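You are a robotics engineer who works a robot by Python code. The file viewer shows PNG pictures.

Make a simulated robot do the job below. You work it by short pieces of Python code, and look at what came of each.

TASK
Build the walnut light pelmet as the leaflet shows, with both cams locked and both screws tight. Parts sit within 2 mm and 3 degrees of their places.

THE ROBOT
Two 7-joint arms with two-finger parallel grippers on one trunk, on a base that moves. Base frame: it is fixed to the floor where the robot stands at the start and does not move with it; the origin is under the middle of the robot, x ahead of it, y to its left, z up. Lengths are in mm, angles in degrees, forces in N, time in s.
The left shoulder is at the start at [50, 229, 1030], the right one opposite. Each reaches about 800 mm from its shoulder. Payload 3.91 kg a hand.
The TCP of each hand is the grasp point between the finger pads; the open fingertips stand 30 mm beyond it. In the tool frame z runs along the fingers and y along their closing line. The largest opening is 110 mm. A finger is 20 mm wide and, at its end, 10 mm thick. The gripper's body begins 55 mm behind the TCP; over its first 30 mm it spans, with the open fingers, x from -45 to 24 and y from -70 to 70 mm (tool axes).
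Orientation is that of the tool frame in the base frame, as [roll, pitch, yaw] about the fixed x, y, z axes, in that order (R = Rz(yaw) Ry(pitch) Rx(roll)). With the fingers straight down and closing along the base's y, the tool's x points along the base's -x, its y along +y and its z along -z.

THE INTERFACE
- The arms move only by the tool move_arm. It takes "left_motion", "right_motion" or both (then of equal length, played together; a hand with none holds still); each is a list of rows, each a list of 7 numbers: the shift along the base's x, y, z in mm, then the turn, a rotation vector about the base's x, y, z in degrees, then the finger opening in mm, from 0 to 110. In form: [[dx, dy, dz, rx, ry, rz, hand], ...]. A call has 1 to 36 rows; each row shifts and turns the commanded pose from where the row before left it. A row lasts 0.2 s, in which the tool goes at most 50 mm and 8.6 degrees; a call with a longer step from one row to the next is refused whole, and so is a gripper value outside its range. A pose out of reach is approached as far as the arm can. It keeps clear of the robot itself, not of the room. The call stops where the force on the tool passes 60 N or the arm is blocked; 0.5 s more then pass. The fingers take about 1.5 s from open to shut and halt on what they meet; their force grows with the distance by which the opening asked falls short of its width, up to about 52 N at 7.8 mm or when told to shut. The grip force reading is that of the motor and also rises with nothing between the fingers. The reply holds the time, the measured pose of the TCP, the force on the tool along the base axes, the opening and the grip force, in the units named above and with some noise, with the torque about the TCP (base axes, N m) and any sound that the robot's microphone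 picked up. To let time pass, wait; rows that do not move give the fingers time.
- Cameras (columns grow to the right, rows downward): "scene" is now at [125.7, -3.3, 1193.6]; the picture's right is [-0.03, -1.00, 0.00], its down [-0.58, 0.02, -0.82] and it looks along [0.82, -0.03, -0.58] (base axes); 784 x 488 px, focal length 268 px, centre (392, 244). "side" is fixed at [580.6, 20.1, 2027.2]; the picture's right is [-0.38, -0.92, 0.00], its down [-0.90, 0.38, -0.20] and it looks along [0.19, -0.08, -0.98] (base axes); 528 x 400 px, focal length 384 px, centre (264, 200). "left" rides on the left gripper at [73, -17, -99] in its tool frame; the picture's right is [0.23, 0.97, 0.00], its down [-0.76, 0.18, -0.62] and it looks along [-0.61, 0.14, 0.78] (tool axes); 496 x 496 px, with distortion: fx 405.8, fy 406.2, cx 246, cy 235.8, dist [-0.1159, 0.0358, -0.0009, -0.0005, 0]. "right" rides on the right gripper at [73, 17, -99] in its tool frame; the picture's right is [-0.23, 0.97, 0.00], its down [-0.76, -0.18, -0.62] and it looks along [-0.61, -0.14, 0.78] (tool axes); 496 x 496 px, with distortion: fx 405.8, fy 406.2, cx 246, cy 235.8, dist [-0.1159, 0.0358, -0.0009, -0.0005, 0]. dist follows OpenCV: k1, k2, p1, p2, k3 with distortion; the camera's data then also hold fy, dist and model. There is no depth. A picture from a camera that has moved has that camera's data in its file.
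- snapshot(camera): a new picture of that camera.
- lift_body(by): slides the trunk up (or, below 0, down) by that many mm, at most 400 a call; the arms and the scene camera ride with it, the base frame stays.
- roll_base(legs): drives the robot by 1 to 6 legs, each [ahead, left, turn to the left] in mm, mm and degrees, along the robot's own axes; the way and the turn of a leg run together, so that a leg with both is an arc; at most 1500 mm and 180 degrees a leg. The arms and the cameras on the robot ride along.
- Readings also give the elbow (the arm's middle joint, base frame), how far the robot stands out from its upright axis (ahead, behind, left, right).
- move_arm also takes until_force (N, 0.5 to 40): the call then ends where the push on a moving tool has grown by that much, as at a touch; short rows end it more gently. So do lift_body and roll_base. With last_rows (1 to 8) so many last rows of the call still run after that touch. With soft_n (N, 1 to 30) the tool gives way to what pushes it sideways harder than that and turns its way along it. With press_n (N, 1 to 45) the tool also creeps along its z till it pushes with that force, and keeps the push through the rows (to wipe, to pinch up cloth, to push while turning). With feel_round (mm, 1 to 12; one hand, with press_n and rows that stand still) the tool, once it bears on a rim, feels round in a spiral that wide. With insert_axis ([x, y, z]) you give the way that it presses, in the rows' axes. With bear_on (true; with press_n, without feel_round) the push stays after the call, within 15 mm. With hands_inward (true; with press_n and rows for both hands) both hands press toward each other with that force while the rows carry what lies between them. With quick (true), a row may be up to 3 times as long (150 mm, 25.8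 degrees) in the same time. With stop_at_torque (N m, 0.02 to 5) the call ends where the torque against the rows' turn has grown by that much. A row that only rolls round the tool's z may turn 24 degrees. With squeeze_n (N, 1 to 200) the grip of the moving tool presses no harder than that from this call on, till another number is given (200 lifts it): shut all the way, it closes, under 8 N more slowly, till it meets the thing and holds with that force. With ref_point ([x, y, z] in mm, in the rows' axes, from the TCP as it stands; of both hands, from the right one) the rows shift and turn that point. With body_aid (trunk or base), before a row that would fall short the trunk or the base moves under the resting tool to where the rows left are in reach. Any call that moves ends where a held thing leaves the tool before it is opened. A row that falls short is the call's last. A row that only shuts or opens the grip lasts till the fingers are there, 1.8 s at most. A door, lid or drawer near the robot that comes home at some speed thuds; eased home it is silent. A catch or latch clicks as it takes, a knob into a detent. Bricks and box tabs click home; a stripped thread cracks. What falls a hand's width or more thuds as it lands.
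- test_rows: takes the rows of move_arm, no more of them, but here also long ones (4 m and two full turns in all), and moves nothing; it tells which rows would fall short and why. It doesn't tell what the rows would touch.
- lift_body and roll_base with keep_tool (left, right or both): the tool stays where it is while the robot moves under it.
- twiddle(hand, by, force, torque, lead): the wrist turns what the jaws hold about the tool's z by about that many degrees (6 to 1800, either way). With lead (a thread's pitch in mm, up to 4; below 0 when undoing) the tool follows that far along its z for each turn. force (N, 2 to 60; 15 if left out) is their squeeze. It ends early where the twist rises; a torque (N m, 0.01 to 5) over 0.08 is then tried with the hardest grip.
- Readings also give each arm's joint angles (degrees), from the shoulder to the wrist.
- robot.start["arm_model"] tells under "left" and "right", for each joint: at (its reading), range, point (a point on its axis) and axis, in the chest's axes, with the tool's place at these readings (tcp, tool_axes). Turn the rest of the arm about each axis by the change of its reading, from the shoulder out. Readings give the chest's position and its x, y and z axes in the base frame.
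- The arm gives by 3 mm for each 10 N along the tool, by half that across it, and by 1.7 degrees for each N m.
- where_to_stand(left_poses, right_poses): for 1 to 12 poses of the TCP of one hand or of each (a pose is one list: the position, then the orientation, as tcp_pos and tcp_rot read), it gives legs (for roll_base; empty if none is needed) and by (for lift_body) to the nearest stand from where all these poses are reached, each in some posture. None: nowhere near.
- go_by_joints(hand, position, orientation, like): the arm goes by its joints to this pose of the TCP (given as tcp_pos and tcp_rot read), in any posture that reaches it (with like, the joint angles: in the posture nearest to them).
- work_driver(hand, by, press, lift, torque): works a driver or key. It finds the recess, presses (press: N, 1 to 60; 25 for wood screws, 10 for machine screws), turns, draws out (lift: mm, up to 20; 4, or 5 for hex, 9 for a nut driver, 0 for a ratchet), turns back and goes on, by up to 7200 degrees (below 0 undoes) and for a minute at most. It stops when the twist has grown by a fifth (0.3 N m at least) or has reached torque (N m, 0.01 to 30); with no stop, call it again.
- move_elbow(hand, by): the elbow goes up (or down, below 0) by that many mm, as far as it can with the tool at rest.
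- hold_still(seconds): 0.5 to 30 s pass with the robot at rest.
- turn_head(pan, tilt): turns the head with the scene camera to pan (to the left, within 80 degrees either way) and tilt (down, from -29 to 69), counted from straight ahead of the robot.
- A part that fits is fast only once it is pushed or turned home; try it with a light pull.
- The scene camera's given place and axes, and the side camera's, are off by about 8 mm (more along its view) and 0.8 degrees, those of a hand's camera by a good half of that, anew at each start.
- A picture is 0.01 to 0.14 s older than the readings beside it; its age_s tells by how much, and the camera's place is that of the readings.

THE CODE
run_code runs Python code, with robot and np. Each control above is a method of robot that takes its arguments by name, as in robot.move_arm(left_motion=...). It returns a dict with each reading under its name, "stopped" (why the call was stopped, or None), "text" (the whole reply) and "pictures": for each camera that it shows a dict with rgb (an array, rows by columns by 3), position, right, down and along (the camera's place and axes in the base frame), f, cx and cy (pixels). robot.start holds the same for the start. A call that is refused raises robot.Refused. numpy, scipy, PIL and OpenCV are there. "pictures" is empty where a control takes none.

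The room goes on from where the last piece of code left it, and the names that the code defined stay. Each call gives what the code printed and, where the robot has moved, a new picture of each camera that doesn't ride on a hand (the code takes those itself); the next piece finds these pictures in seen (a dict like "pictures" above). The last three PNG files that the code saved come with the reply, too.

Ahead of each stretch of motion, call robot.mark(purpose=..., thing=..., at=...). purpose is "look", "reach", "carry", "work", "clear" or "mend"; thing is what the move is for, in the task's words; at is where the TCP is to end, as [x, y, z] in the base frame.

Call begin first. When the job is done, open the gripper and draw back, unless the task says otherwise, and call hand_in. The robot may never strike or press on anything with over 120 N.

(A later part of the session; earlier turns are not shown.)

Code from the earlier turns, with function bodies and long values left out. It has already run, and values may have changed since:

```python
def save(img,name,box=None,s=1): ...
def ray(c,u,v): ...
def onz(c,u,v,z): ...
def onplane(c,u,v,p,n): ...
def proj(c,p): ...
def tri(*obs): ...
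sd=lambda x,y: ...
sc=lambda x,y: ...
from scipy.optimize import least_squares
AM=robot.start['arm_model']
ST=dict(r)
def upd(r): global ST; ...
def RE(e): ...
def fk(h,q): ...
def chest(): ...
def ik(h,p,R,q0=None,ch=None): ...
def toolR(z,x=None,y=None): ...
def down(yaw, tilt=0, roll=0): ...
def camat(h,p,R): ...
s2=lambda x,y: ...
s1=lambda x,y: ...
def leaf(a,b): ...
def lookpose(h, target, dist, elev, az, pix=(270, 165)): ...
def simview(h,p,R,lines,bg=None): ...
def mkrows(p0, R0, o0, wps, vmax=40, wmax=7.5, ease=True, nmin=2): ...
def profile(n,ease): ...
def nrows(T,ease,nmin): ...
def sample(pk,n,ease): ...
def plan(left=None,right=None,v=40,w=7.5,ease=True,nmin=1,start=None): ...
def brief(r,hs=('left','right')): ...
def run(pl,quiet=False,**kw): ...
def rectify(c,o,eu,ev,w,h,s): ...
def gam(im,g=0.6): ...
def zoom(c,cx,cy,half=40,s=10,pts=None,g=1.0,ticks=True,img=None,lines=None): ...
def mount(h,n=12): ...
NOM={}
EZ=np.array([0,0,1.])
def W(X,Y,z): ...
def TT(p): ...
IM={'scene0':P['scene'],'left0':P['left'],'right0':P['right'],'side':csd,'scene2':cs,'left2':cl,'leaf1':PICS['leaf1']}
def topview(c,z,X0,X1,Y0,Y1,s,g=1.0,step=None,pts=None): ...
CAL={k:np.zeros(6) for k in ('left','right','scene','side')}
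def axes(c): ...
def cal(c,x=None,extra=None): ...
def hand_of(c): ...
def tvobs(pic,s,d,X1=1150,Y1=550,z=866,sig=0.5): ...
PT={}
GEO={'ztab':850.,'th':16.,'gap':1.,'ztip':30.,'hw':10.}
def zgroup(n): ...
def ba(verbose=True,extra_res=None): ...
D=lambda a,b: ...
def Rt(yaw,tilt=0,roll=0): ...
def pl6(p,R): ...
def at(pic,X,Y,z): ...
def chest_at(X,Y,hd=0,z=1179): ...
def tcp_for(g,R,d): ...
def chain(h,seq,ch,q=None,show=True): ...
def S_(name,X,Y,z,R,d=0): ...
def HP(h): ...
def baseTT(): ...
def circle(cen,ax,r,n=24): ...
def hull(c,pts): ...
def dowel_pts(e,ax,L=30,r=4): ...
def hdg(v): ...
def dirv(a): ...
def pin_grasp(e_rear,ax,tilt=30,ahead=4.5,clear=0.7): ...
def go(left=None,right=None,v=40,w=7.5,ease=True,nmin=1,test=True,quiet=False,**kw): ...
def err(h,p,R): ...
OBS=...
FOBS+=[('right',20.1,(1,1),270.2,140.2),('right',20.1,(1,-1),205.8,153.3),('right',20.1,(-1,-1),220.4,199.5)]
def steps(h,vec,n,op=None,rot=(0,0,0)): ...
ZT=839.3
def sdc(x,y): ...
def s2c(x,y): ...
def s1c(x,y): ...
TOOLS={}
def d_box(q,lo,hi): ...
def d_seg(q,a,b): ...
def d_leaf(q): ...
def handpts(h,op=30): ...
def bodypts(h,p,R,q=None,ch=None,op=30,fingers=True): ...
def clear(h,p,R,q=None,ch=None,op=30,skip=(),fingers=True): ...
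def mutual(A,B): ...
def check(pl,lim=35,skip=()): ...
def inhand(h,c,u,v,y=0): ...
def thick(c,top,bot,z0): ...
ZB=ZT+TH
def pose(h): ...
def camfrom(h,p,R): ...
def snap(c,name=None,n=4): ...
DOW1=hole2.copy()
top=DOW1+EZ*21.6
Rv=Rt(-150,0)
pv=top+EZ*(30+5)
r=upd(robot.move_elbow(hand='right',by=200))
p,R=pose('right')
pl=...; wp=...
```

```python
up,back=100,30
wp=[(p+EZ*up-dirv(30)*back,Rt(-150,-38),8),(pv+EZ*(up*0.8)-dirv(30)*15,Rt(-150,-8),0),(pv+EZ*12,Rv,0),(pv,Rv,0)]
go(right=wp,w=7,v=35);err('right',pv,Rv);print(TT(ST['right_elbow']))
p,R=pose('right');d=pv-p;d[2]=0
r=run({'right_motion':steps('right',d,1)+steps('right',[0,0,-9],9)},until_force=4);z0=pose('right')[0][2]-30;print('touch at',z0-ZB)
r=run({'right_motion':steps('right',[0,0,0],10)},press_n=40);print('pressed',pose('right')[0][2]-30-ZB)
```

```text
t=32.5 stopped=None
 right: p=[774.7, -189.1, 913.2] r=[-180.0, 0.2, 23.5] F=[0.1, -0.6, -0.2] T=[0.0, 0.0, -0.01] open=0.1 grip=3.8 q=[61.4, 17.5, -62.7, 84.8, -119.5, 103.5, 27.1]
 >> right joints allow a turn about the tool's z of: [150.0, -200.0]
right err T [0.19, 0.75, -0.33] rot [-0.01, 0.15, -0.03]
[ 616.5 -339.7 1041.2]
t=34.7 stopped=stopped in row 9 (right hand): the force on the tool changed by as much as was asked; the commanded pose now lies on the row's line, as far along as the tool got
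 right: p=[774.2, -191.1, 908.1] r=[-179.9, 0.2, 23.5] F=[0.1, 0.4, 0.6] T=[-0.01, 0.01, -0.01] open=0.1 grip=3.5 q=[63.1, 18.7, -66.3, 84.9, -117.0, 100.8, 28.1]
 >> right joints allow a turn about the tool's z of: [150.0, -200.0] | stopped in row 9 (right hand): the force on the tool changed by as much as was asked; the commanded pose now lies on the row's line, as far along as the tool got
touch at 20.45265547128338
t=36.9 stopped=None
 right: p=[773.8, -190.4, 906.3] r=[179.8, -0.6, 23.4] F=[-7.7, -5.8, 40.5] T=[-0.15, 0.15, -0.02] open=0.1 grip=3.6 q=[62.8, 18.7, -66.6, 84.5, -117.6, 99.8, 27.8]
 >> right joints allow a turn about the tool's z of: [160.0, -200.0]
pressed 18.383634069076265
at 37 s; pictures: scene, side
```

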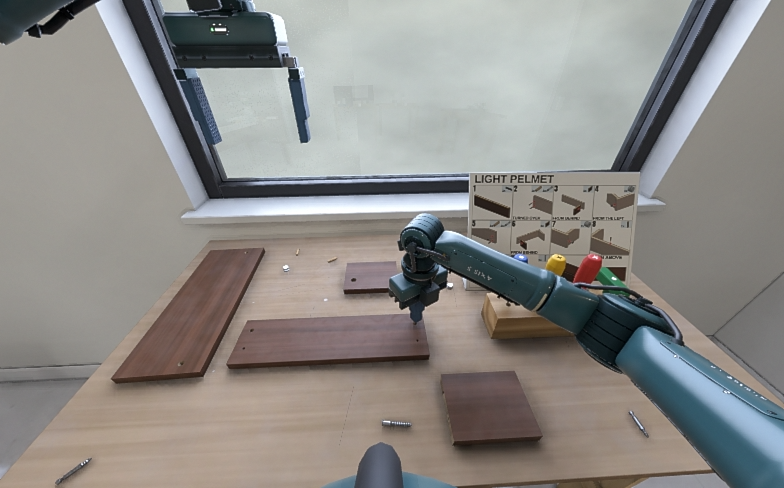

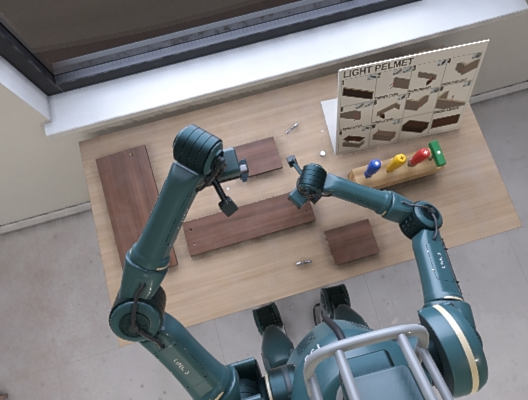

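```python
robot.mark(purpose="reach",thing="screwdriver",at=(TOOLS['yel']-45*EZ).tolist())
r=run({'right_motion':steps('right',[0,0,15],1,5)+steps('right',[0,0,30],1,20)+steps('right',[0,0,30],1,35)+steps('right',[0,0,15],1,50)})
c=cal(snap('right','r_dow_home'));save(zoom(c,*proj(c,DOW1+10*EZ),(90,50),7,lines=[hull(c,dowel_pts(DOW1-11*EZ,EZ))],pts=proj(c,[PT['boltR'],PT['fBR']])),'a.png')
c3=cal(IM['scene3']);c0=cal(IM['left0'])
save(np.hstack([zoom(c3,72,472,25,12),zoom(c0,407,176,25,12)]),'b.png')
```

```text
t=38.2 stopped=None
 right: p=[774.5, -190.4, 974.3] r=[-179.8, 0.3, 23.5] F=[-0.1, 0.6, -0.2] T=[0.0, 0.03, -0.01] open=50.4 grip=0.1 q=[74.6, 20.3, -71.2, 86.3, -105.3, 102.1, 31.9]
 >> right joints allow a turn about the tool's z of: [140.0, -200.0]
zoom origin 155 42 scale 7
zoom origin 47 447 scale 12
zoom origin 382 151 scale 12
at 38 s; pictures: scene, side, a.png, b.png
```

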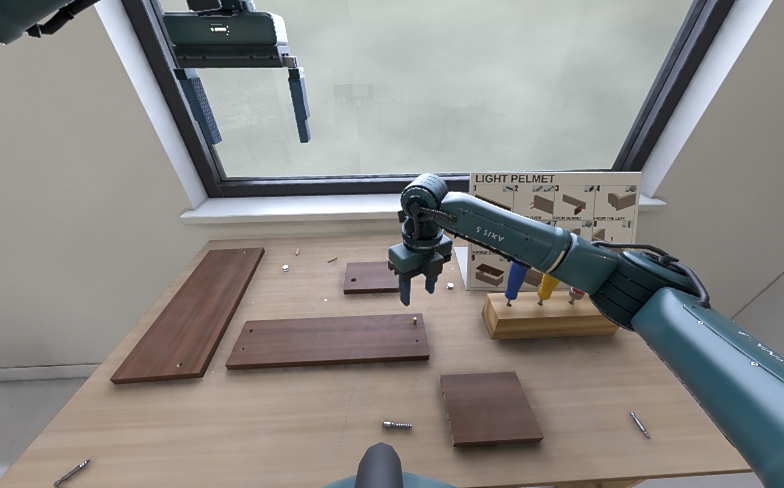

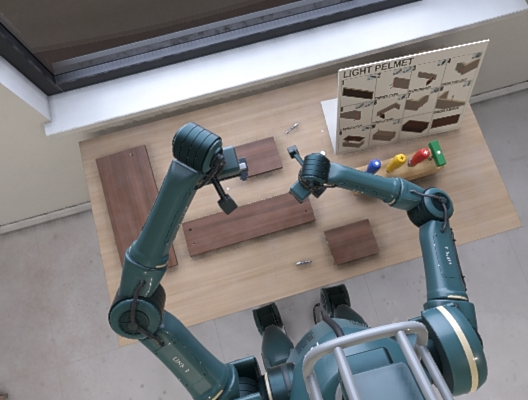

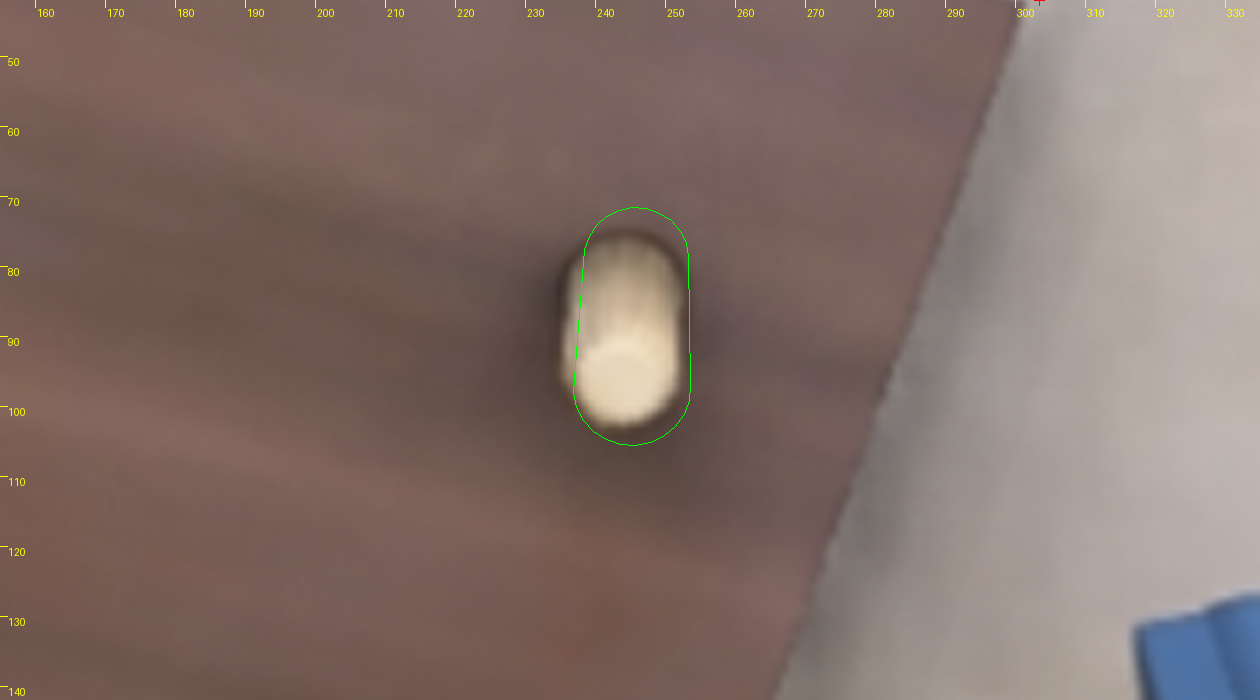

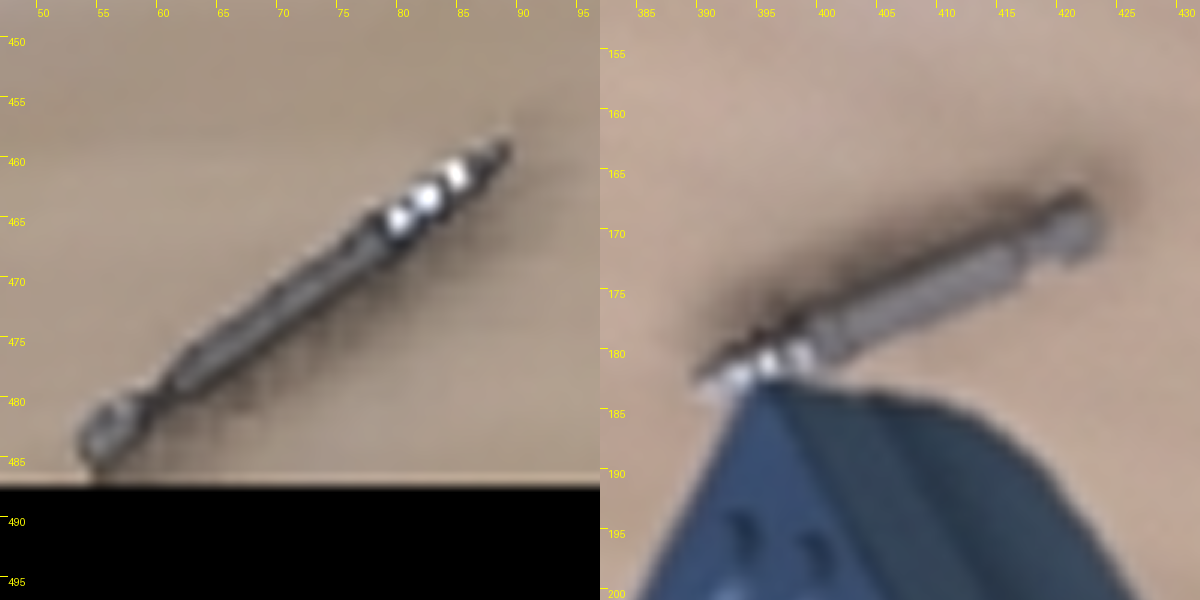

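```python
bh=onz(c3,54.5,484,ZT+3.5);bt=onz(c3,89.5,459,ZT+3.5);print(TT(bh),TT(bt),np.linalg.norm(bt-bh),hdg(bt-bh))
bh2=onz(c0,423,169,ZT+3.5);bt2=onz(c0,389.7,183.3,ZT+3.5);print(TT(bh2),TT(bt2),np.linalg.norm(bt2-bh2),hdg(bt2-bh2))
B1h,B1t=(bh+bh2)/2,(bt+bt2)/2;bax=(B1t-B1h)/np.linalg.norm(B1t-B1h)
gp,gR=pin_grasp(B1h,bax,25,11);hovL=gp-gR.apply([0,0,60])
def postures(h,p,R,n=40,ch=None,seed=0):
    rng=np.random.default_rng(seed);lo,hi=np.array(AM[h]['range']).T;out=[]
    for i in range(n):
        q,e=ik(h,p,R,rng.uniform(lo,hi),ch)
        if e<0.5: 
            cp,cR=ch or chest();out.append((np.round(q).astype(int).tolist(),np.round(TT(cR@fk(h,q)[2][3]+cp)).astype(int).tolist(),int(np.minimum(q-lo,hi-q).min())))
    return sorted(out,key=lambda o:-o[2])
for o in postures('left',hovL,gR)[:14]: print(o)
Rd=Rt(-180,0);hovR=TOOLS['yel']+EZ*(30+35)
p,R=pose('right');wpR=[(p+EZ*100,Rt(-160)),(W(793,-230,1105),Rt(-170)),(hovR,Rd,52)]
pl=plan(right=wpR);check(pl,50);print(robot.test_rows(**pl)['text'])
```

```text
[543.7 449.7 842.8] [571.9 424.5 842.8] 37.89728454882239 -41.71896600339032
[542.9 450.7 842.8] [571.7 425.2 842.8] 38.506852462327416 -41.52069148693264
([122, 25, 117, 118, 81, 67, 7], [584, 345, 1318], 26)
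([114, 22, 115, 118, 86, 75, 6], [609, 328, 1288], 26)
([118, 23, 116, 118, 83, 71, 6], [598, 336, 1303], 26)
([76, 124, -100, 118, -70, 52, 120], [197, 467, 1215], 23)
([73, 123, -98, 118, -68, 50, 120], [201, 467, 1224], 23)
([-43, 40, 61, 118, 82, -95, -55], [202, 411, 1009], 19)
([8, 128, -68, 118, -5, 26, 70], [331, 452, 1357], 18)
([-47, 42, 61, 118, 85, -92, -54], [195, 418, 1024], 18)
([-49, 43, 61, 118, -94, 90, 126], [192, 421, 1032], 16)
([-40, 39, 60, 118, 81, -98, -55], [209, 406, 997], 16)
([-2, 131, -65, 118, 14, 27, 54], [363, 443, 1369], 15)
([114, 131, -115, 118, 93, -77, -54], [178, 443, 1095], 15)
([156, 41, 119, 118, 49, 36, 24], [447, 414, 1380], 13)
([-35, 37, 60, 118, -102, 103, 124], [220, 397, 979], 12)
12 rows; near: {('right', 'blue'): (33, 10), ('right', 'yel'): (34, 10), ('right', 'red'): (42, 12)} end q {'right': [84, 52, -60, 87, -96, 114, 32]}
every row is in reach
at 38 s; pictures: scene, side
```

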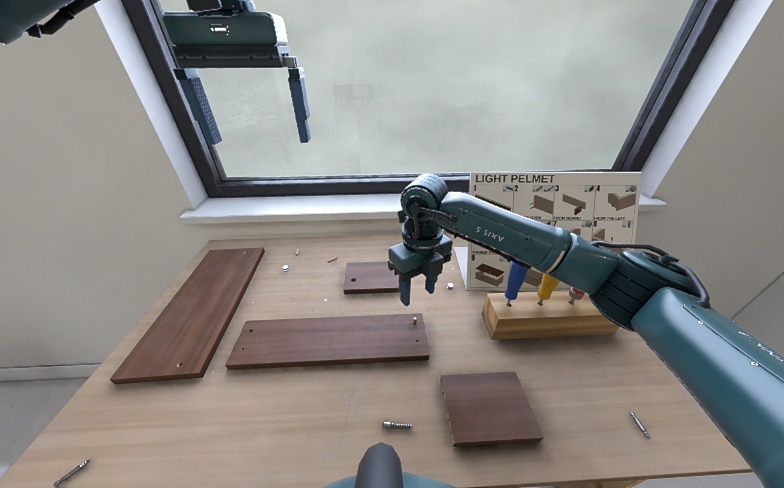

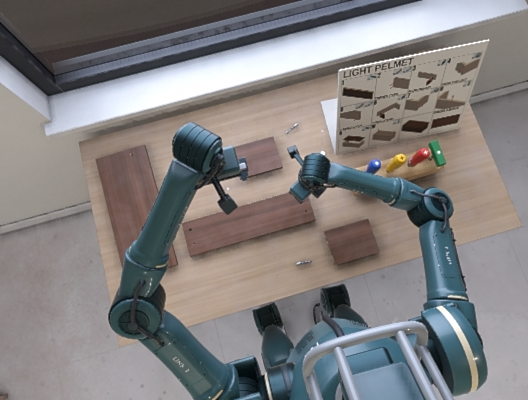

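```python
go(right=wpR);err('right',hovR,Rd)
c=cal(snap('right','r_drv1'));save(c['rgb'],'a.png',(0,0,496,360),3)
hovL=gp-gR.apply([0,0,110]);q,e=ik('left',hovL,gR,[100,110,-115,120,-80,60,130]);print(q,e)
robot.mark(purpose="reach",thing="cam bolt",at=gp.tolist())
r=upd(robot.go_by_joints(hand='left',position=hovL.tolist(),orientation=gR.as_euler('xyz',degrees=True).tolist(),like=q.tolist()));brief(r,['left']);print(TT(r['left_elbow']))
c=cal(snap('left','l_b1a'));save(c['rgb'],'b.png',(0,0,496,360),3)
```

```text
t=41.1 stopped=None
 right: p=[746.2, -454.9, 1099.5] r=[-179.9, -0.3, -6.4] F=[-0.1, -0.2, -0.1] T=[0.0, 0.0, 0.01] open=51.5 grip=0.1 q=[98.0, 55.6, -81.6, 87.5, -86.1, 104.9, 32.6]
 >> right joints allow a turn about the tool's z of: [140.0, -200.0]
right err T [-0.04, -1.51, 0.08] rot [0.05, -0.3, 0.07]
[ 97.2 130.2 -99.7 117.5 -75.3  74.1 123. ] 7.462272472502461e-05
t=46.5 stopped=None
 left: p=[563.6, 414.1, 970.2] r=[-180.0, 25.0, 132.1] F=[-0.6, -0.1, -0.3] T=[-0.02, -0.02, -0.02] open=109.8 grip=0.0 q=[90.5, 129.9, -97.4, 117.4, -72.3, 69.8, 121.6]
[ 168.7  445.7 1178.9]
at 46 s; pictures: scene, side, a.png, b.png
```

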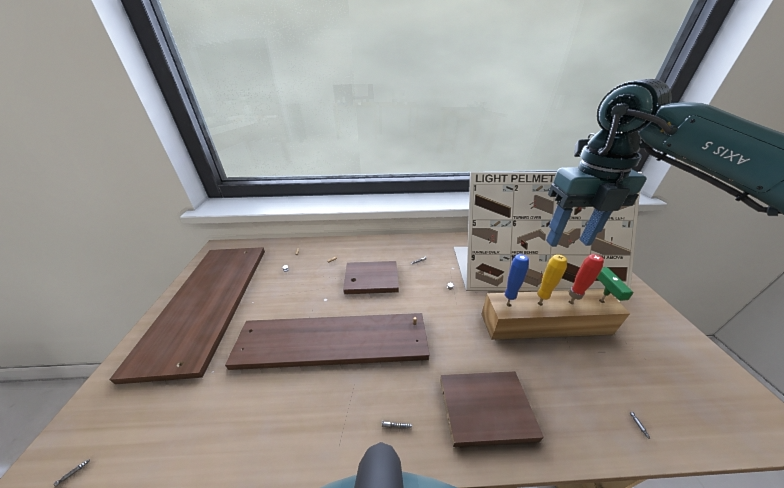

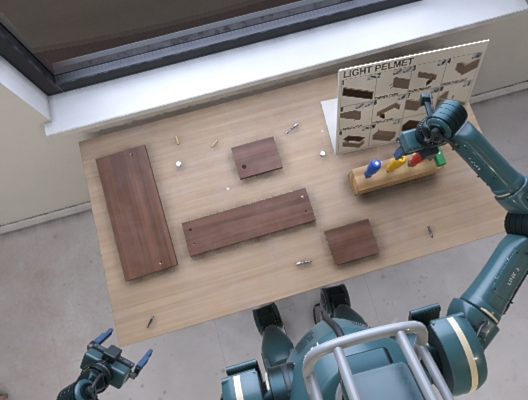

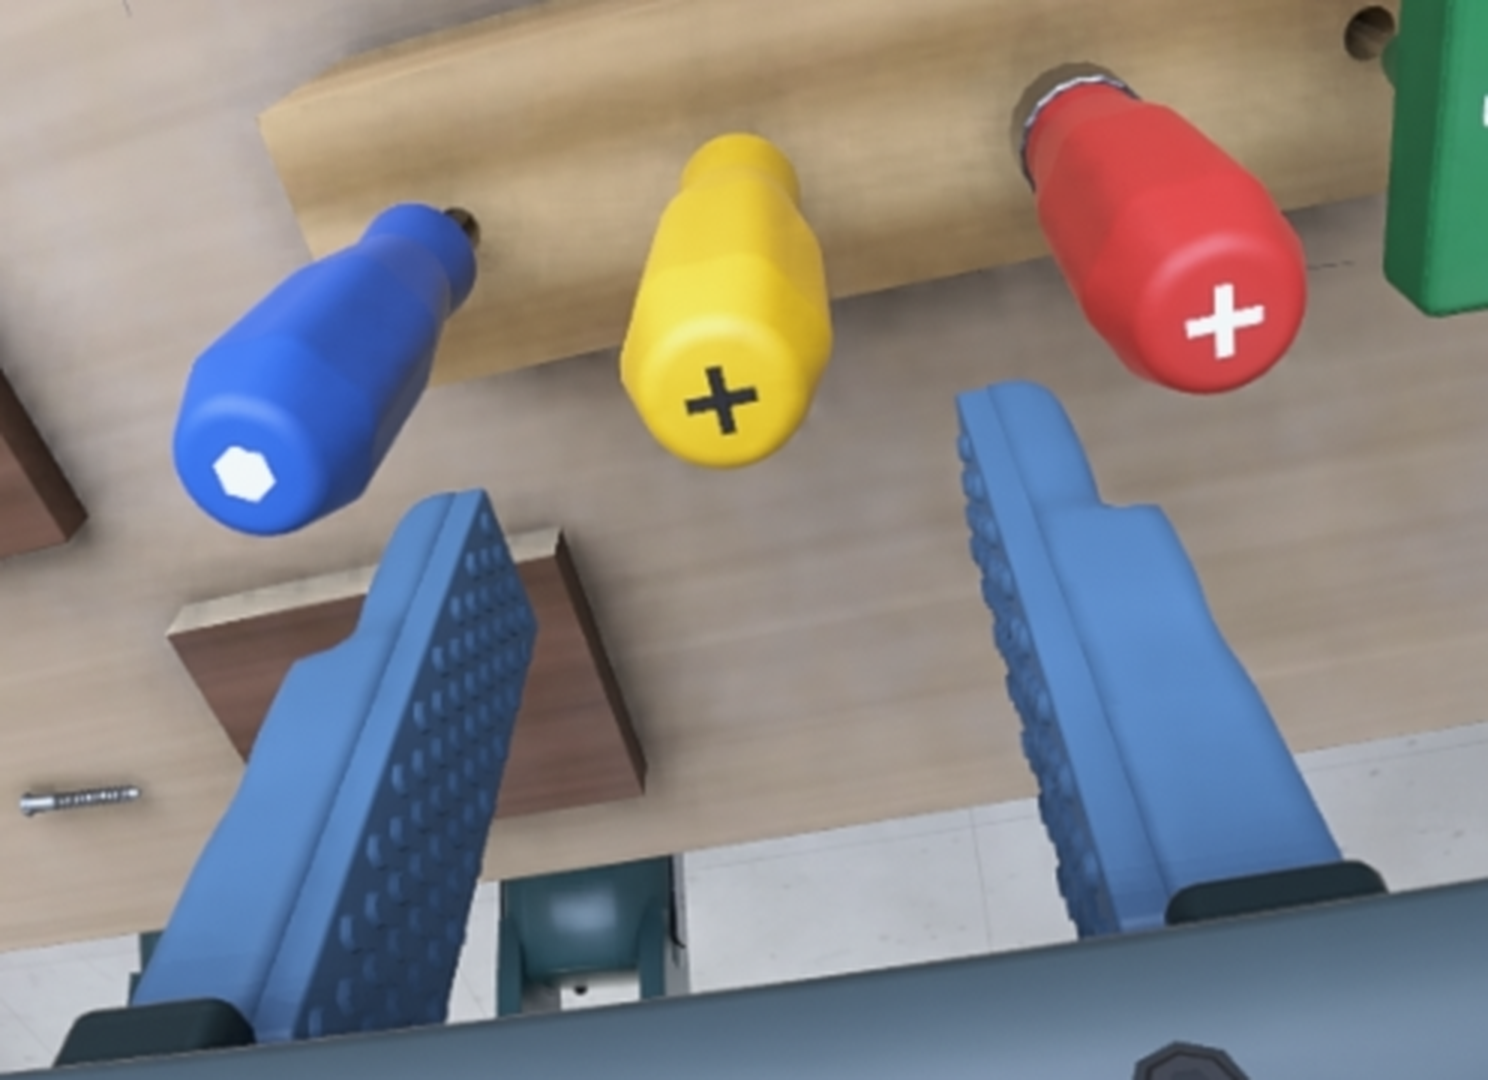

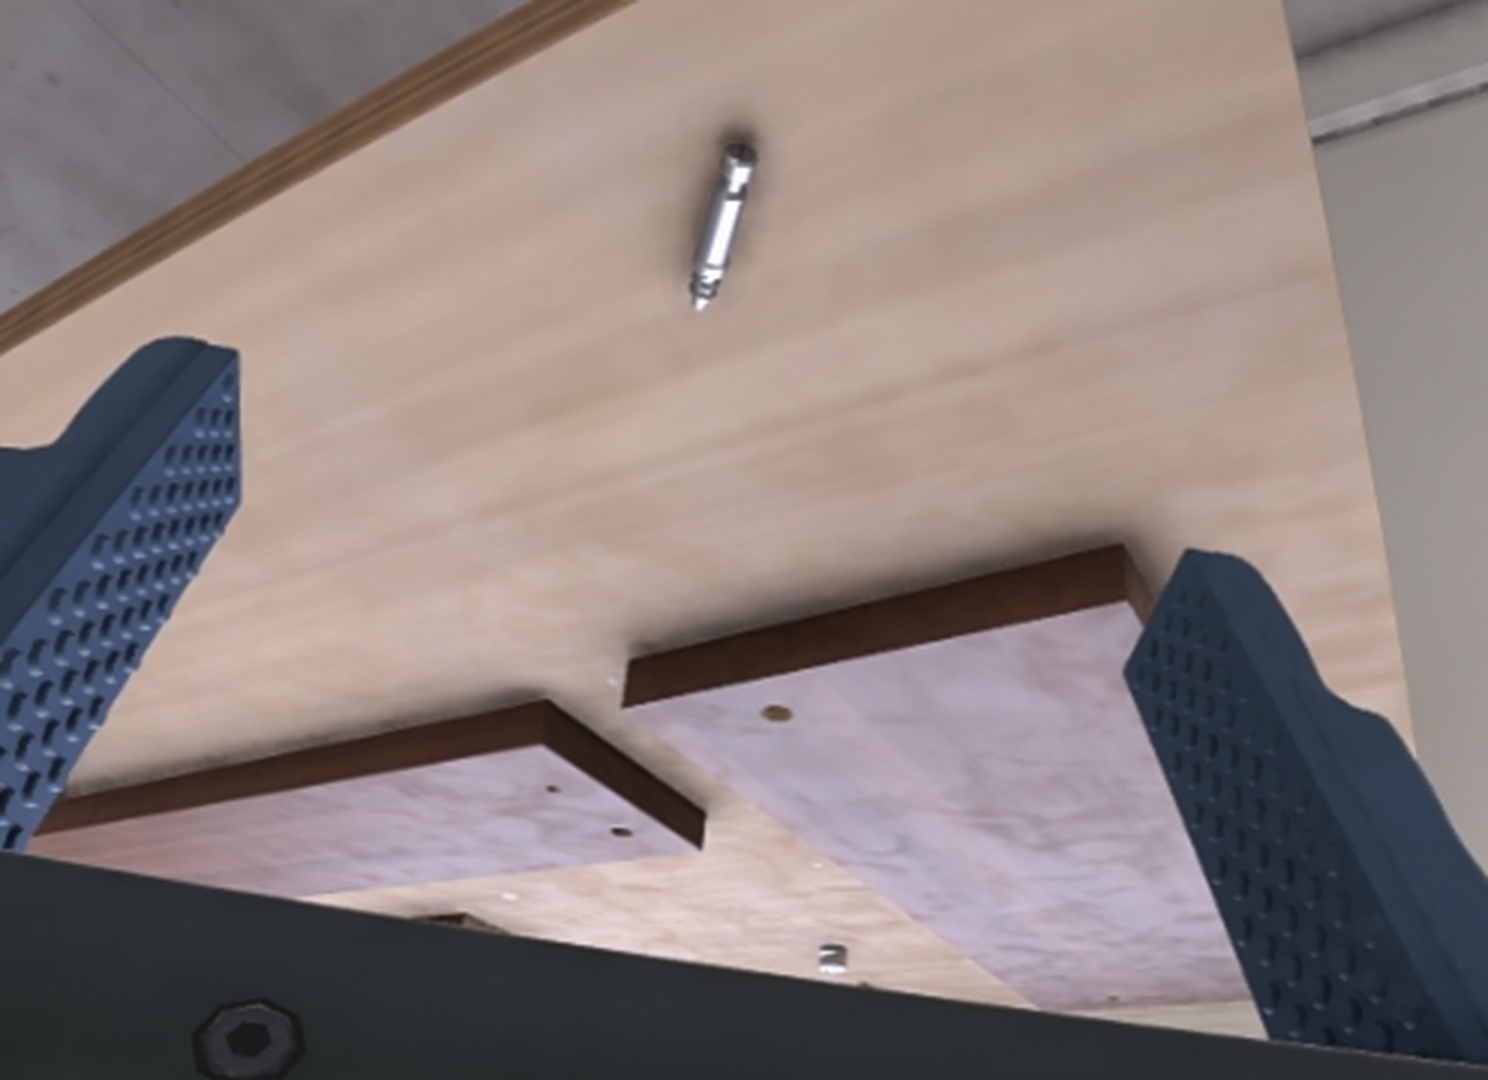

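```python
def addobs(pic,s,d,sig=.5,org=(0,0)):
    for k,(a,b) in d.items(): OBS.append((pic,k,org[0]+(a+.5)/s-.5,org[1]+(b+.5)/s-.5,sig))
addobs('l_b1a',3,dict(tFR=(622,707),tFL=(1126,600),th1=(776,713),fFL=(543,743),fBL=(703,850),dowL=(621,832),boltL=(553,789),sp3=(611,681),sp2=(817,865),sp1=(509,897),th2=(1112,998)))
addobs('r_drv1',3,dict(bBL=(167,634),bBR=(555,556),bFR=(644,795),free_yel=(721,401),free_blue=(244,474),free_red=(1224,321)))
OBS+=[('side','free_blue',376.5,162.8,.5),('side','free_yel',401.6,157.3,.5),('side','free_red',425.2,151.7,.5),('scene2','free_blue',521.3,224.8,.5),('scene2','free_yel',554,225.2,.5),('scene2','free_red',585,225.2,.5)]
OBS+=[('r_hole1','dowR',250.3,120.2,.4),('r_hole1','fBR',311.8,82.8,.5),('r_hole2','fBR',328.0,144.3,.5)]
import inspect
def ba(verbose=True):
    names=sorted({o[1] for o in OBS});pics=sorted({o[0] for o in OBS})
    for n in names:
        if n not in PT:
            oo=[(cal(IM[o[0]]),o[2],o[3]) for o in OBS if o[1]==n]
            PT[n]=onz(*oo[0],GEO['ztab']+GEO['th']*zgroup(n)) if zgroup(n) is not None else tri(*oo)[0]
    gk=list(GEO);ck=list(CAL)
    x0=np.r_[np.concatenate([CAL[k] for k in ck]),[GEO[k] for k in gk],np.concatenate([PT[n] for n in names]),np.zeros(6*len(pics))]
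    byp={p:[o for o in OBS if o[0]==p] for p in pics}
    def un(x):
        c={k:x[6*i:6*i+6] for i,k in enumerate(ck)};g=dict(zip(gk,x[24:24+len(gk)]));j=24+len(gk)
        return c,g,dict(zip(names,x[j:j+3*len(names)].reshape(-1,3))),dict(zip(pics,x[j+3*len(names):].reshape(-1,6)))
    def f(x,show=False):
        c,g,pt,ex=un(x);res=[]
        for p in pics:
            oo=byp[p];cc=cal(IM[p],c[IM[p]['kind']],ex[p]);d=np.atleast_2d(proj(cc,[pt[o[1]] for o in oo]))-np.array([o[2:4] for o in oo])
            res.append((d/np.array([o[4] for o in oo])[:,None]).ravel());res.append(ex[p]/np.array([.1,.1,.1,.7,.7,.7]))
            if show: print(p,'rms %.2f'%np.sqrt((d**2).mean()),'worst',oo[np.argmax((d**2).sum(1))][1],d[np.argmax((d**2).sum(1))],'extra',np.round(ex[p],2).tolist())
        for h in ('left','right'):
            oo=[o for o in FOBS if o[0]==h];d=proj(cal(NOM[h],c[h]),[[o[2][0]*g['hw'],o[2][1]*(o[1]/2+g['gap']),g['ztip']] for o in oo])-np.array([o[3:5] for o in oo]);res.append(d.ravel()/.5)
            if show: print(h,'fingers',d.ravel())
        for k in ck: res.append(c[k]/(np.array([.5,.5,.5,3,3,7]) if k in('left','right') else np.array([.8,.8,.8,6,6,12])))
        res.append([(pt[n][2]-g['ztab']-g['th']*zgroup(n))/.1 for n in names if zgroup(n) is not None])
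        res.append([(g['th']-18)/.1,(g['gap'])/2,(g['ztip']-30)/.5,(g['hw']-10)/.5,(g['ztab']-839.3)/.7])
        return np.concatenate(res)
    s=least_squares(f,x0,loss='soft_l1',f_scale=2,x_scale='jac',max_nfev=15)
    c,g,pt,ex=un(s.x);CAL.update(c);GEO.update(g);PT.update(pt)
    if verbose: f(s.x,True)
    sg=np.sqrt(np.diag(np.linalg.pinv(s.jac.T@s.jac)))
    for i,k in enumerate(ck): print(k,np.round(c[k],2).tolist(),'+-',np.round(sg[6*i:6*i+6],2).tolist())
    print({k:round(float(v),2) for k,v in g.items()},np.round(sg[24:24+len(gk)],2).tolist())
ba()
for k in ('yel','blue','red'): TOOLS[k]=PT['free_'+k];print(k,TT(TOOLS[k]))
print('front',D('fFL','fFR'),D('fBL','fBR'),D('fFL','fBL'),D('fFR','fBR'),'holes',D('dowL','dowR'),D('boltL','boltR'),D('dowL','boltL'),D('dowR','boltR'))
print('A',D('aFL','aFR'),D('aBL','aBR'),D('aFL','aBL'),D('aFR','aBR'),'B',D('bFL','bFR'),D('bBL','bBR'),D('bFL','bBL'),D('bFR','bBR'))
c=cal(IM['l_b1a']);save(zoom(c,241,75,(25,35),14),'a.png')
print(TT(onz(c,246.5,50.5,ZT+3.5)),TT(onz(c,232.8,103,ZT+3.5)))
```

```text
l_b1a rms 0.34 worst th1 [ 0.5 -0.5] extra [0.03, 0.07, -0.0, 0.02, -0.1, -0.32]
leaf1 rms 0.03 worst sp4 [ 0. -0.] extra [0.01, 0.01, -0.0, 0.04, -0.08, -0.05]
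left0 rms 0.24 worst tFR [ 0.2 -0.4] extra [-0.03, -0.09, 0.02, -0.42, 0.15, 0.05]
left2 rms 0.20 worst fBL [0.4 0.3] extra [-0.08, 0.01, -0.01, 0.12, 0.4, 0.18]
left3 rms 0.16 worst tBR [-0.4  0.2] extra [0.06, -0.01, 0.05, 0.12, -0.35, 0.22]
r_dow3a rms 0.08 worst sp4 [0.2 0. ] extra [-0.02, 0.04, 0.01, 0.24, 0.24, -0.15]
r_dow3b rms 0.07 worst sp4 [-0.2  0. ] extra [0.0, -0.04, -0.0, -0.41, -0.1, 0.13]
r_drv1 rms 0.11 worst bBR [ 0.2 -0.2] extra [0.01, -0.01, 0.01, 0.12, -0.04, -0.07]
r_hole1 rms 0.06 worst fBR [0.  0.1] extra [-0.01, -0.01, 0.0, -0.15, 0.15, 0.07]
r_hole2 rms 0.02 worst fBR [ 0. -0.] extra [0.01, 0.0, -0.0, 0.02, -0.14, -0.04]
right0 rms 0.26 worst bFR [-0.5  0.2] extra [-0.02, -0.02, -0.02, -0.13, 0.16, -0.12]
scene0 rms 0.35 worst bFL [ 0.6 -0.4] extra [-0.02, -0.02, 0.03, 0.08, -0.01, -0.45]
scene2 rms 0.20 worst th1 [ 0.5 -0.2] extra [0.01, 0.02, -0.02, -0.07, 0.03, 0.41]
side rms 0.21 worst tBR [-0.8  0.1] extra [0.0, 0.0, -0.01, -0.02, -0.0, 0.0]
left fingers [ 0.3  0.3 -0.1 -0.8  0.   0.1 -0.1  0.2]
right fingers [-0.   0.3  0.1 -0.9 -0.  -0.1  0.4 -0.4 -0.3  0.1  0.2 -0.3  0.   0.6  0.1  0.1 -0.3 -0.3 -0.1  1.2]
left [0.06, 0.02, 0.16, 2.27, 0.2, 4.4] +- [0.1, 0.1, 0.07, 0.31, 0.4, 0.44]
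right [-0.37, -0.03, -0.98, 1.18, -0.87, 9.27] +- [0.12, 0.11, 0.08, 0.29, 0.45, 0.44]
scene [-0.62, 0.09, 0.33, 0.79, 0.86, -13.27] +- [0.13, 0.14, 0.1, 1.76, 1.56, 1.14]
side [0.26, 0.15, -0.5, -1.48, -0.1, 1.36] +- [0.23, 0.23, 0.14, 4.63, 4.46, 2.06]
{'ztab': 839.16, 'th': 17.96, 'gap': 0.85, 'ztip': 29.81, 'hw': 9.72} [0.42, 0.1, 0.09, 0.43, 0.07]
yel [ 792.  -364.9 1035.5]
blue [ 796.1 -294.5 1035.4]
red [ 789.7 -433.2 1034.9]
front 399.4 399.6 105.1 107.6 holes 357.7 357.8 44.3 44.6
A 141.3 141.6 106.9 105.8 B 141.5 142.5 107.3 106.6
zoom origin 216 40 scale 14
[542.8 447.7 842.8] [573.1 420.8 842.8]
at 46 s; pictures: a.png
```

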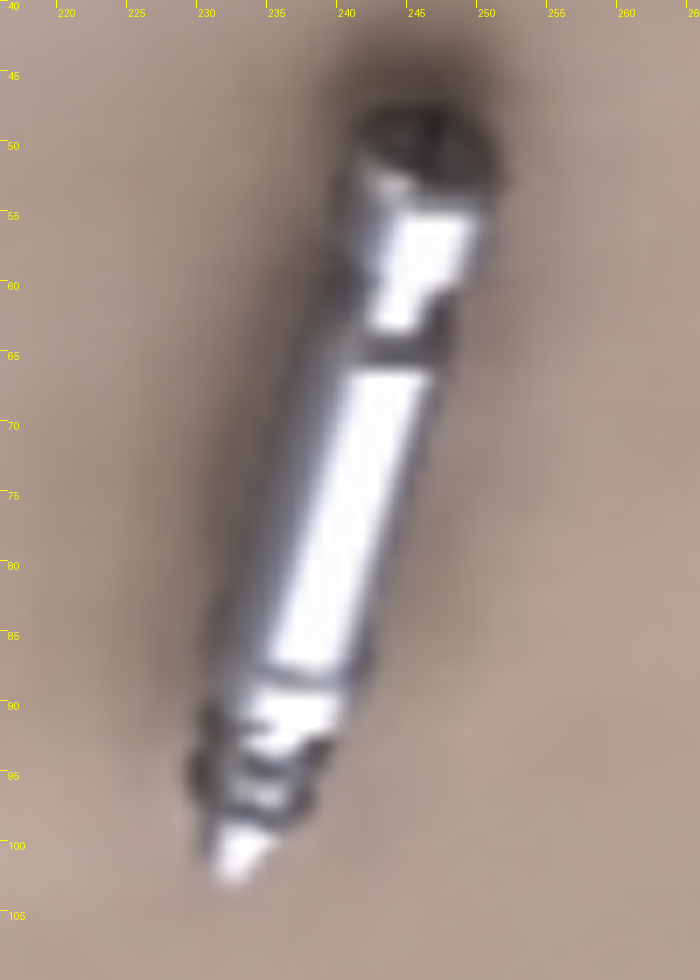

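```python
B1h,B1t=onz(c,246.3,50.5,ZT+3.4),onz(c,232.5,103,ZT+3.4);bax=(B1t-B1h)/np.linalg.norm(B1t-B1h);print(hdg(bax))
gp,gR=pin_grasp(B1h,bax,25,11);p1=gp-gR.apply([0,0,16])
go(left=[(p1,gR,18)],v=20,nmin=7);err('left',p1,gR)
c=cal(snap('left','l_b1b'))
def bolt_pts(h,ax): return np.vstack([circle(h,ax,3.2),circle(h+ax*29,ax,3.5),circle(h+ax*37,ax,2.5),[h+ax*40.5]])
save(zoom(c,255,160,(65,60),9,lines=[hull(c,bolt_pts(B1h,bax))],pts=proj(c,[B1h,B1t]),g=.8),'a.png')
```

```text
-41.75553451759289
t=48.3 stopped=None
 left: p=[590.5, 382.4, 885.9] r=[-180.0, 24.8, 131.5] F=[0.7, 0.4, -0.3] T=[0.0, 0.0, 0.03] open=17.9 grip=0.2 q=[90.1, 120.9, -113.8, 116.9, -80.0, 52.6, 125.6]
 >> left joints allow a turn about the tool's z of: [290.0, -50.0]
left err T [-0.24, -0.01, -0.33] rot [0.27, 0.13, -0.27]
zoom origin 190 100 scale 9
at 48 s; pictures: scene, side, a.png
```

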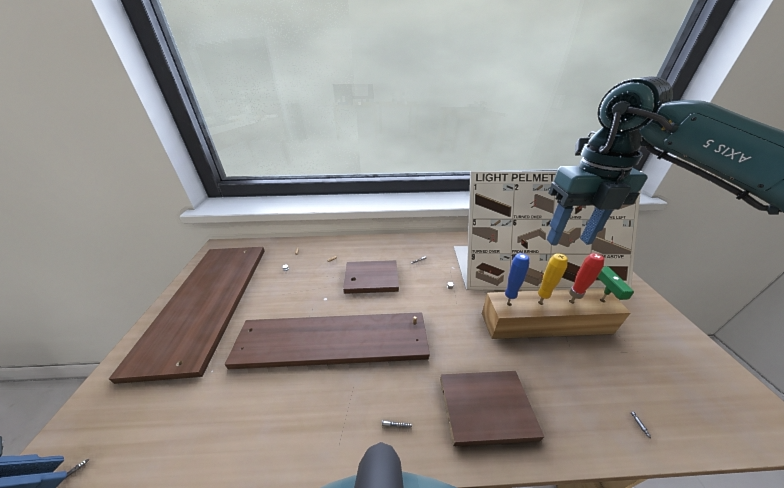

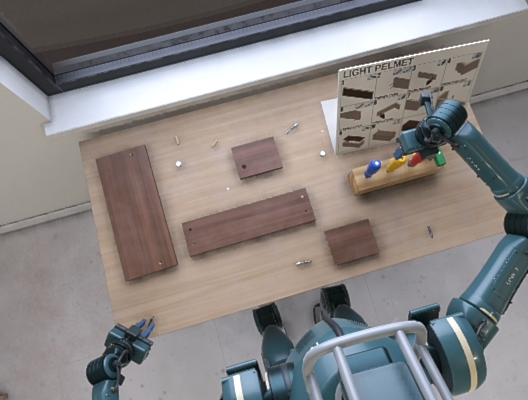

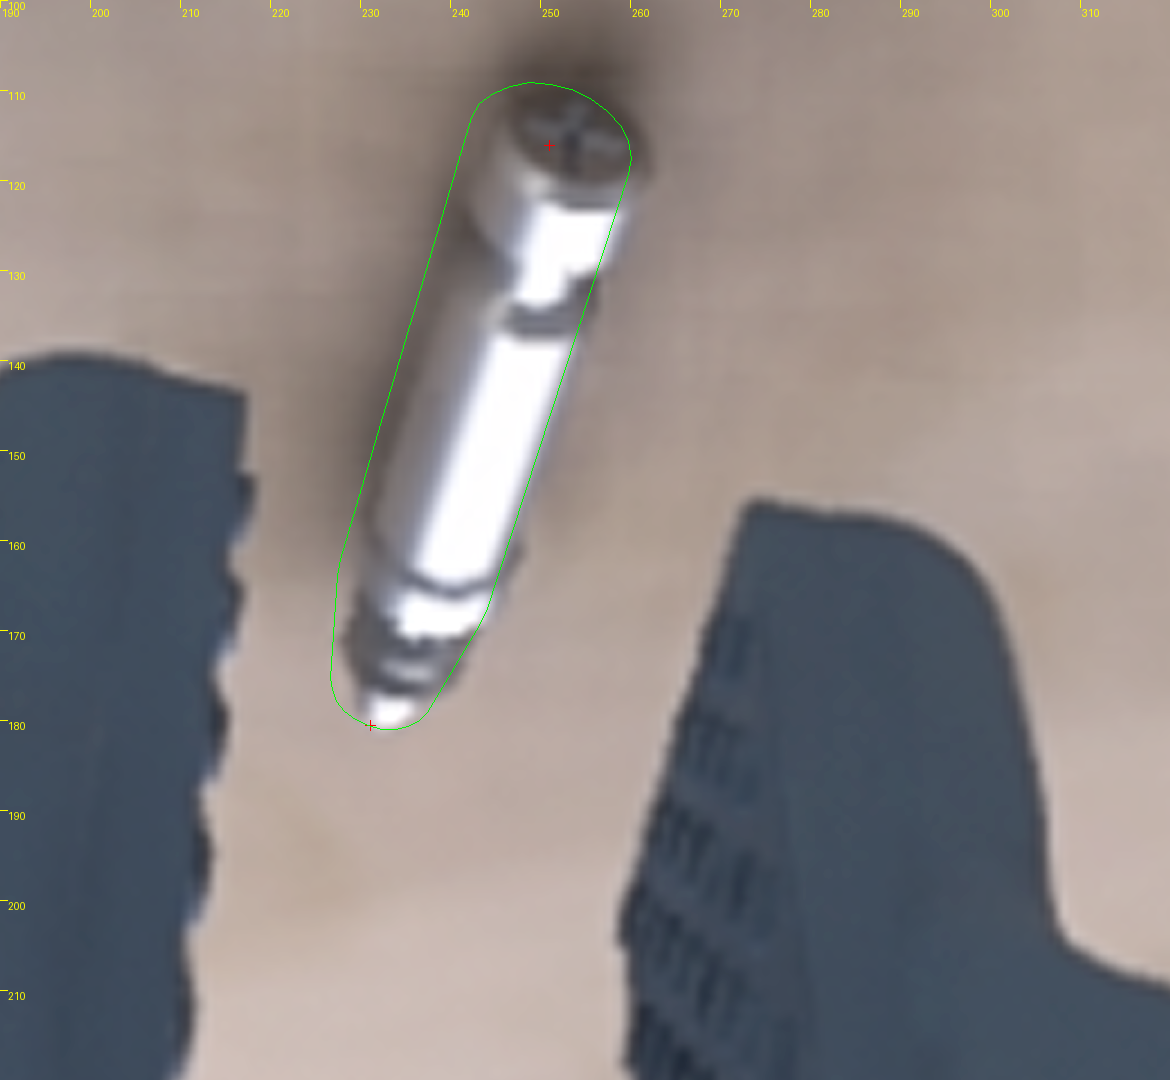

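```python
FOBS+=[('left',17.9,(1,1),273.2,155.0),('left',17.9,(1,-1),217.6,143.8)]
print(proj(cal(NOM['left']),[[9.72,8.95+.85,29.8],[9.72,-8.95-.85,29.8]]))
B1h,B1t=onz(c,253.5,115.3,ZT+3.3),onz(c,232.8,181,ZT+3.3);bax=(B1t-B1h)/np.linalg.norm(B1t-B1h);print(hdg(bax),np.linalg.norm(B1t-B1h))
gp,gR=pin_grasp(B1h,bax,25,11,0)
pl=plan(left=[(gp+[0,0,3],gR,16)],v=6)
pl['left_motion']+=steps('left',[0,0,-7],8,16)
r=run(pl,until_force=3);err('left',gp,gR)
p,R=pose('left');print('corner',TT(p+R.apply([10,0,30])))
c=cal(snap('left','l_b1c'))
save(zoom(c,250,170,(55,55),10,pts=proj(c,[B1h,B1t]),g=.8),'a.png')
```

```text
[[273.1 155.7]
 [216.9 144. ]]
-41.72458795743169 41.25208123934064
t=50.4 stopped=stopped in row 8 (left hand): the force on the tool changed by as much as was asked; the commanded pose now lies on the row's line, as far along as the tool got
 left: p=[596.2, 379.6, 871.0] r=[179.8, 25.2, 131.5] F=[0.0, 0.8, -0.3] T=[0.04, 0.02, 0.01] open=16.3 grip=0.1 q=[90.1, 118.7, -116.7, 115.6, -80.1, 49.0, 125.5]
 >> left joints allow a turn about the tool's z of: [300.0, -50.0] | stopped in row 8 (left hand): the force on the tool changed by as much as was asked; the commanded pose now lies on the row's line, as far along as the tool got
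left err T [0.69, 1.08, 0.41] rot [0.0, -0.29, -0.24]
corner [551.9 442.3 839.7]
zoom origin 195 115 scale 10
at 50 s; pictures: scene, side, a.png
```

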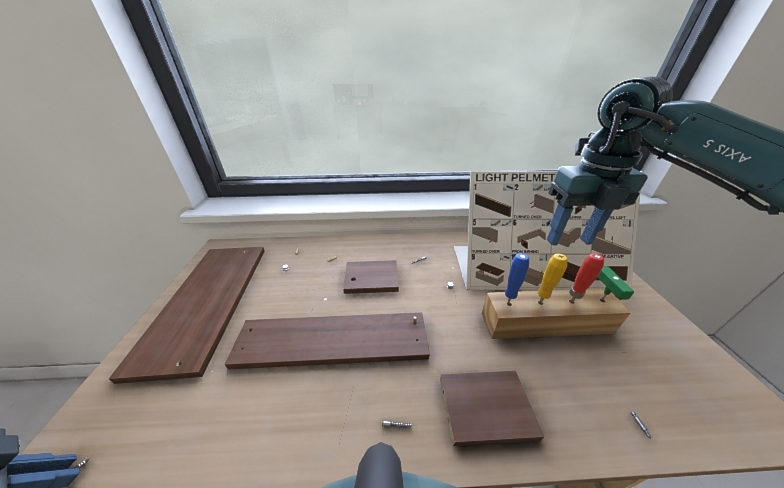

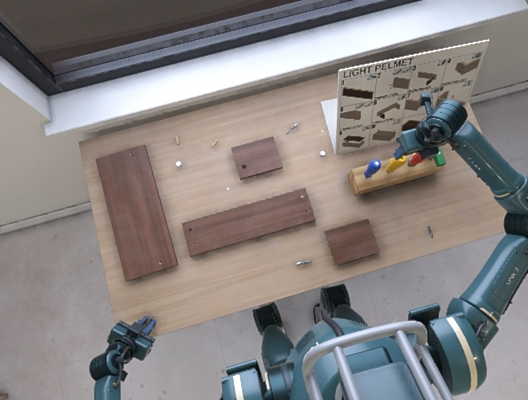

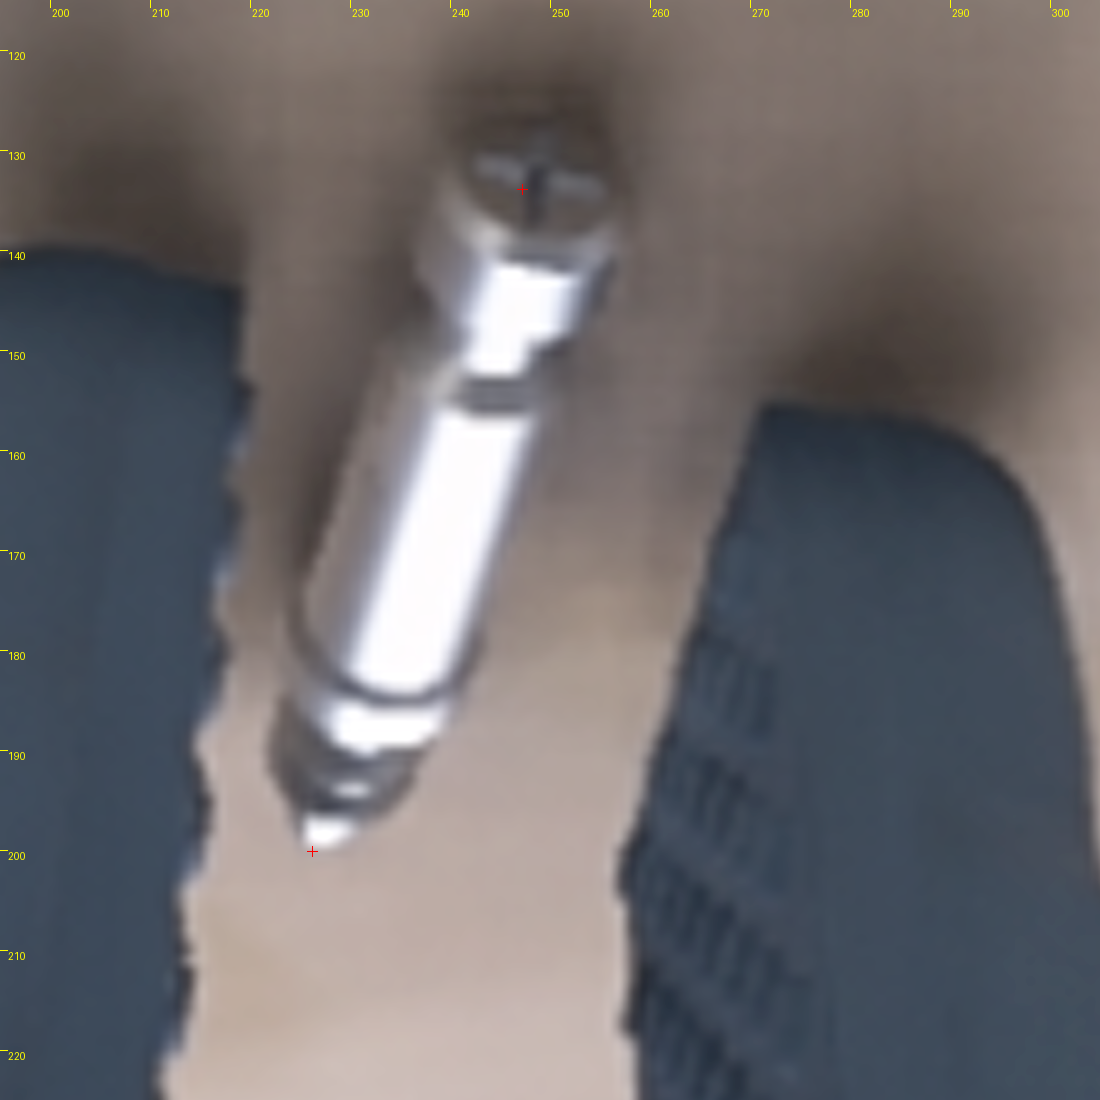

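```python
hh=R.inv().apply(onz(c,248.6,132.5,ZT+3.7)-p);print('head in hand',hh,R.inv().apply(onz(c,226.8,200,ZT+3.7)-p))
r=run({'left_motion':steps('left',R.apply([0,hh[1],0])+EZ*0.2,1,12)+steps('left',[0,0,0],3,0)},squeeze_n=45)
c=cal(snap('left','l_b1d'))
save(zoom(c,250,170,(55,55),10,g=.8),'a.png')
c=cal(snap('right','r_drv1b',10));im=c['rgb'].astype(float)
z=zoom(c,242,100,(50,65),8,img=np.clip((im[...,1]-150)*2.6,0,255).astype(np.uint8)[...,None].repeat(3,2))
save(np.hstack([z,zoom(c,242,100,(50,65),8)]),'b.png')
cs3=cal(snap('scene','scene4',10));save(zoom(cs3,550,280,(45,35),14),'c.png')
```

```text
head in hand [19.6 -1.2 21.9] [-18.1  -1.1  39.6]
t=51.7 stopped=None
 left: p=[595.3, 379.0, 871.2] r=[179.8, 25.2, 131.5] F=[0.1, 0.5, 0.2] T=[0.02, 0.0, 0.03] open=4.6 grip=52.0 q=[89.8, 118.9, -116.6, 116.0, -80.2, 48.9, 125.7]
 >> left joints allow a turn about the tool's z of: [300.0, -50.0]
zoom origin 195 115 scale 10
zoom origin 192 35 scale 8
zoom origin 192 35 scale 8
zoom origin 505 245 scale 14
at 52 s; pictures: scene, side, a.png, b.png, c.png
```

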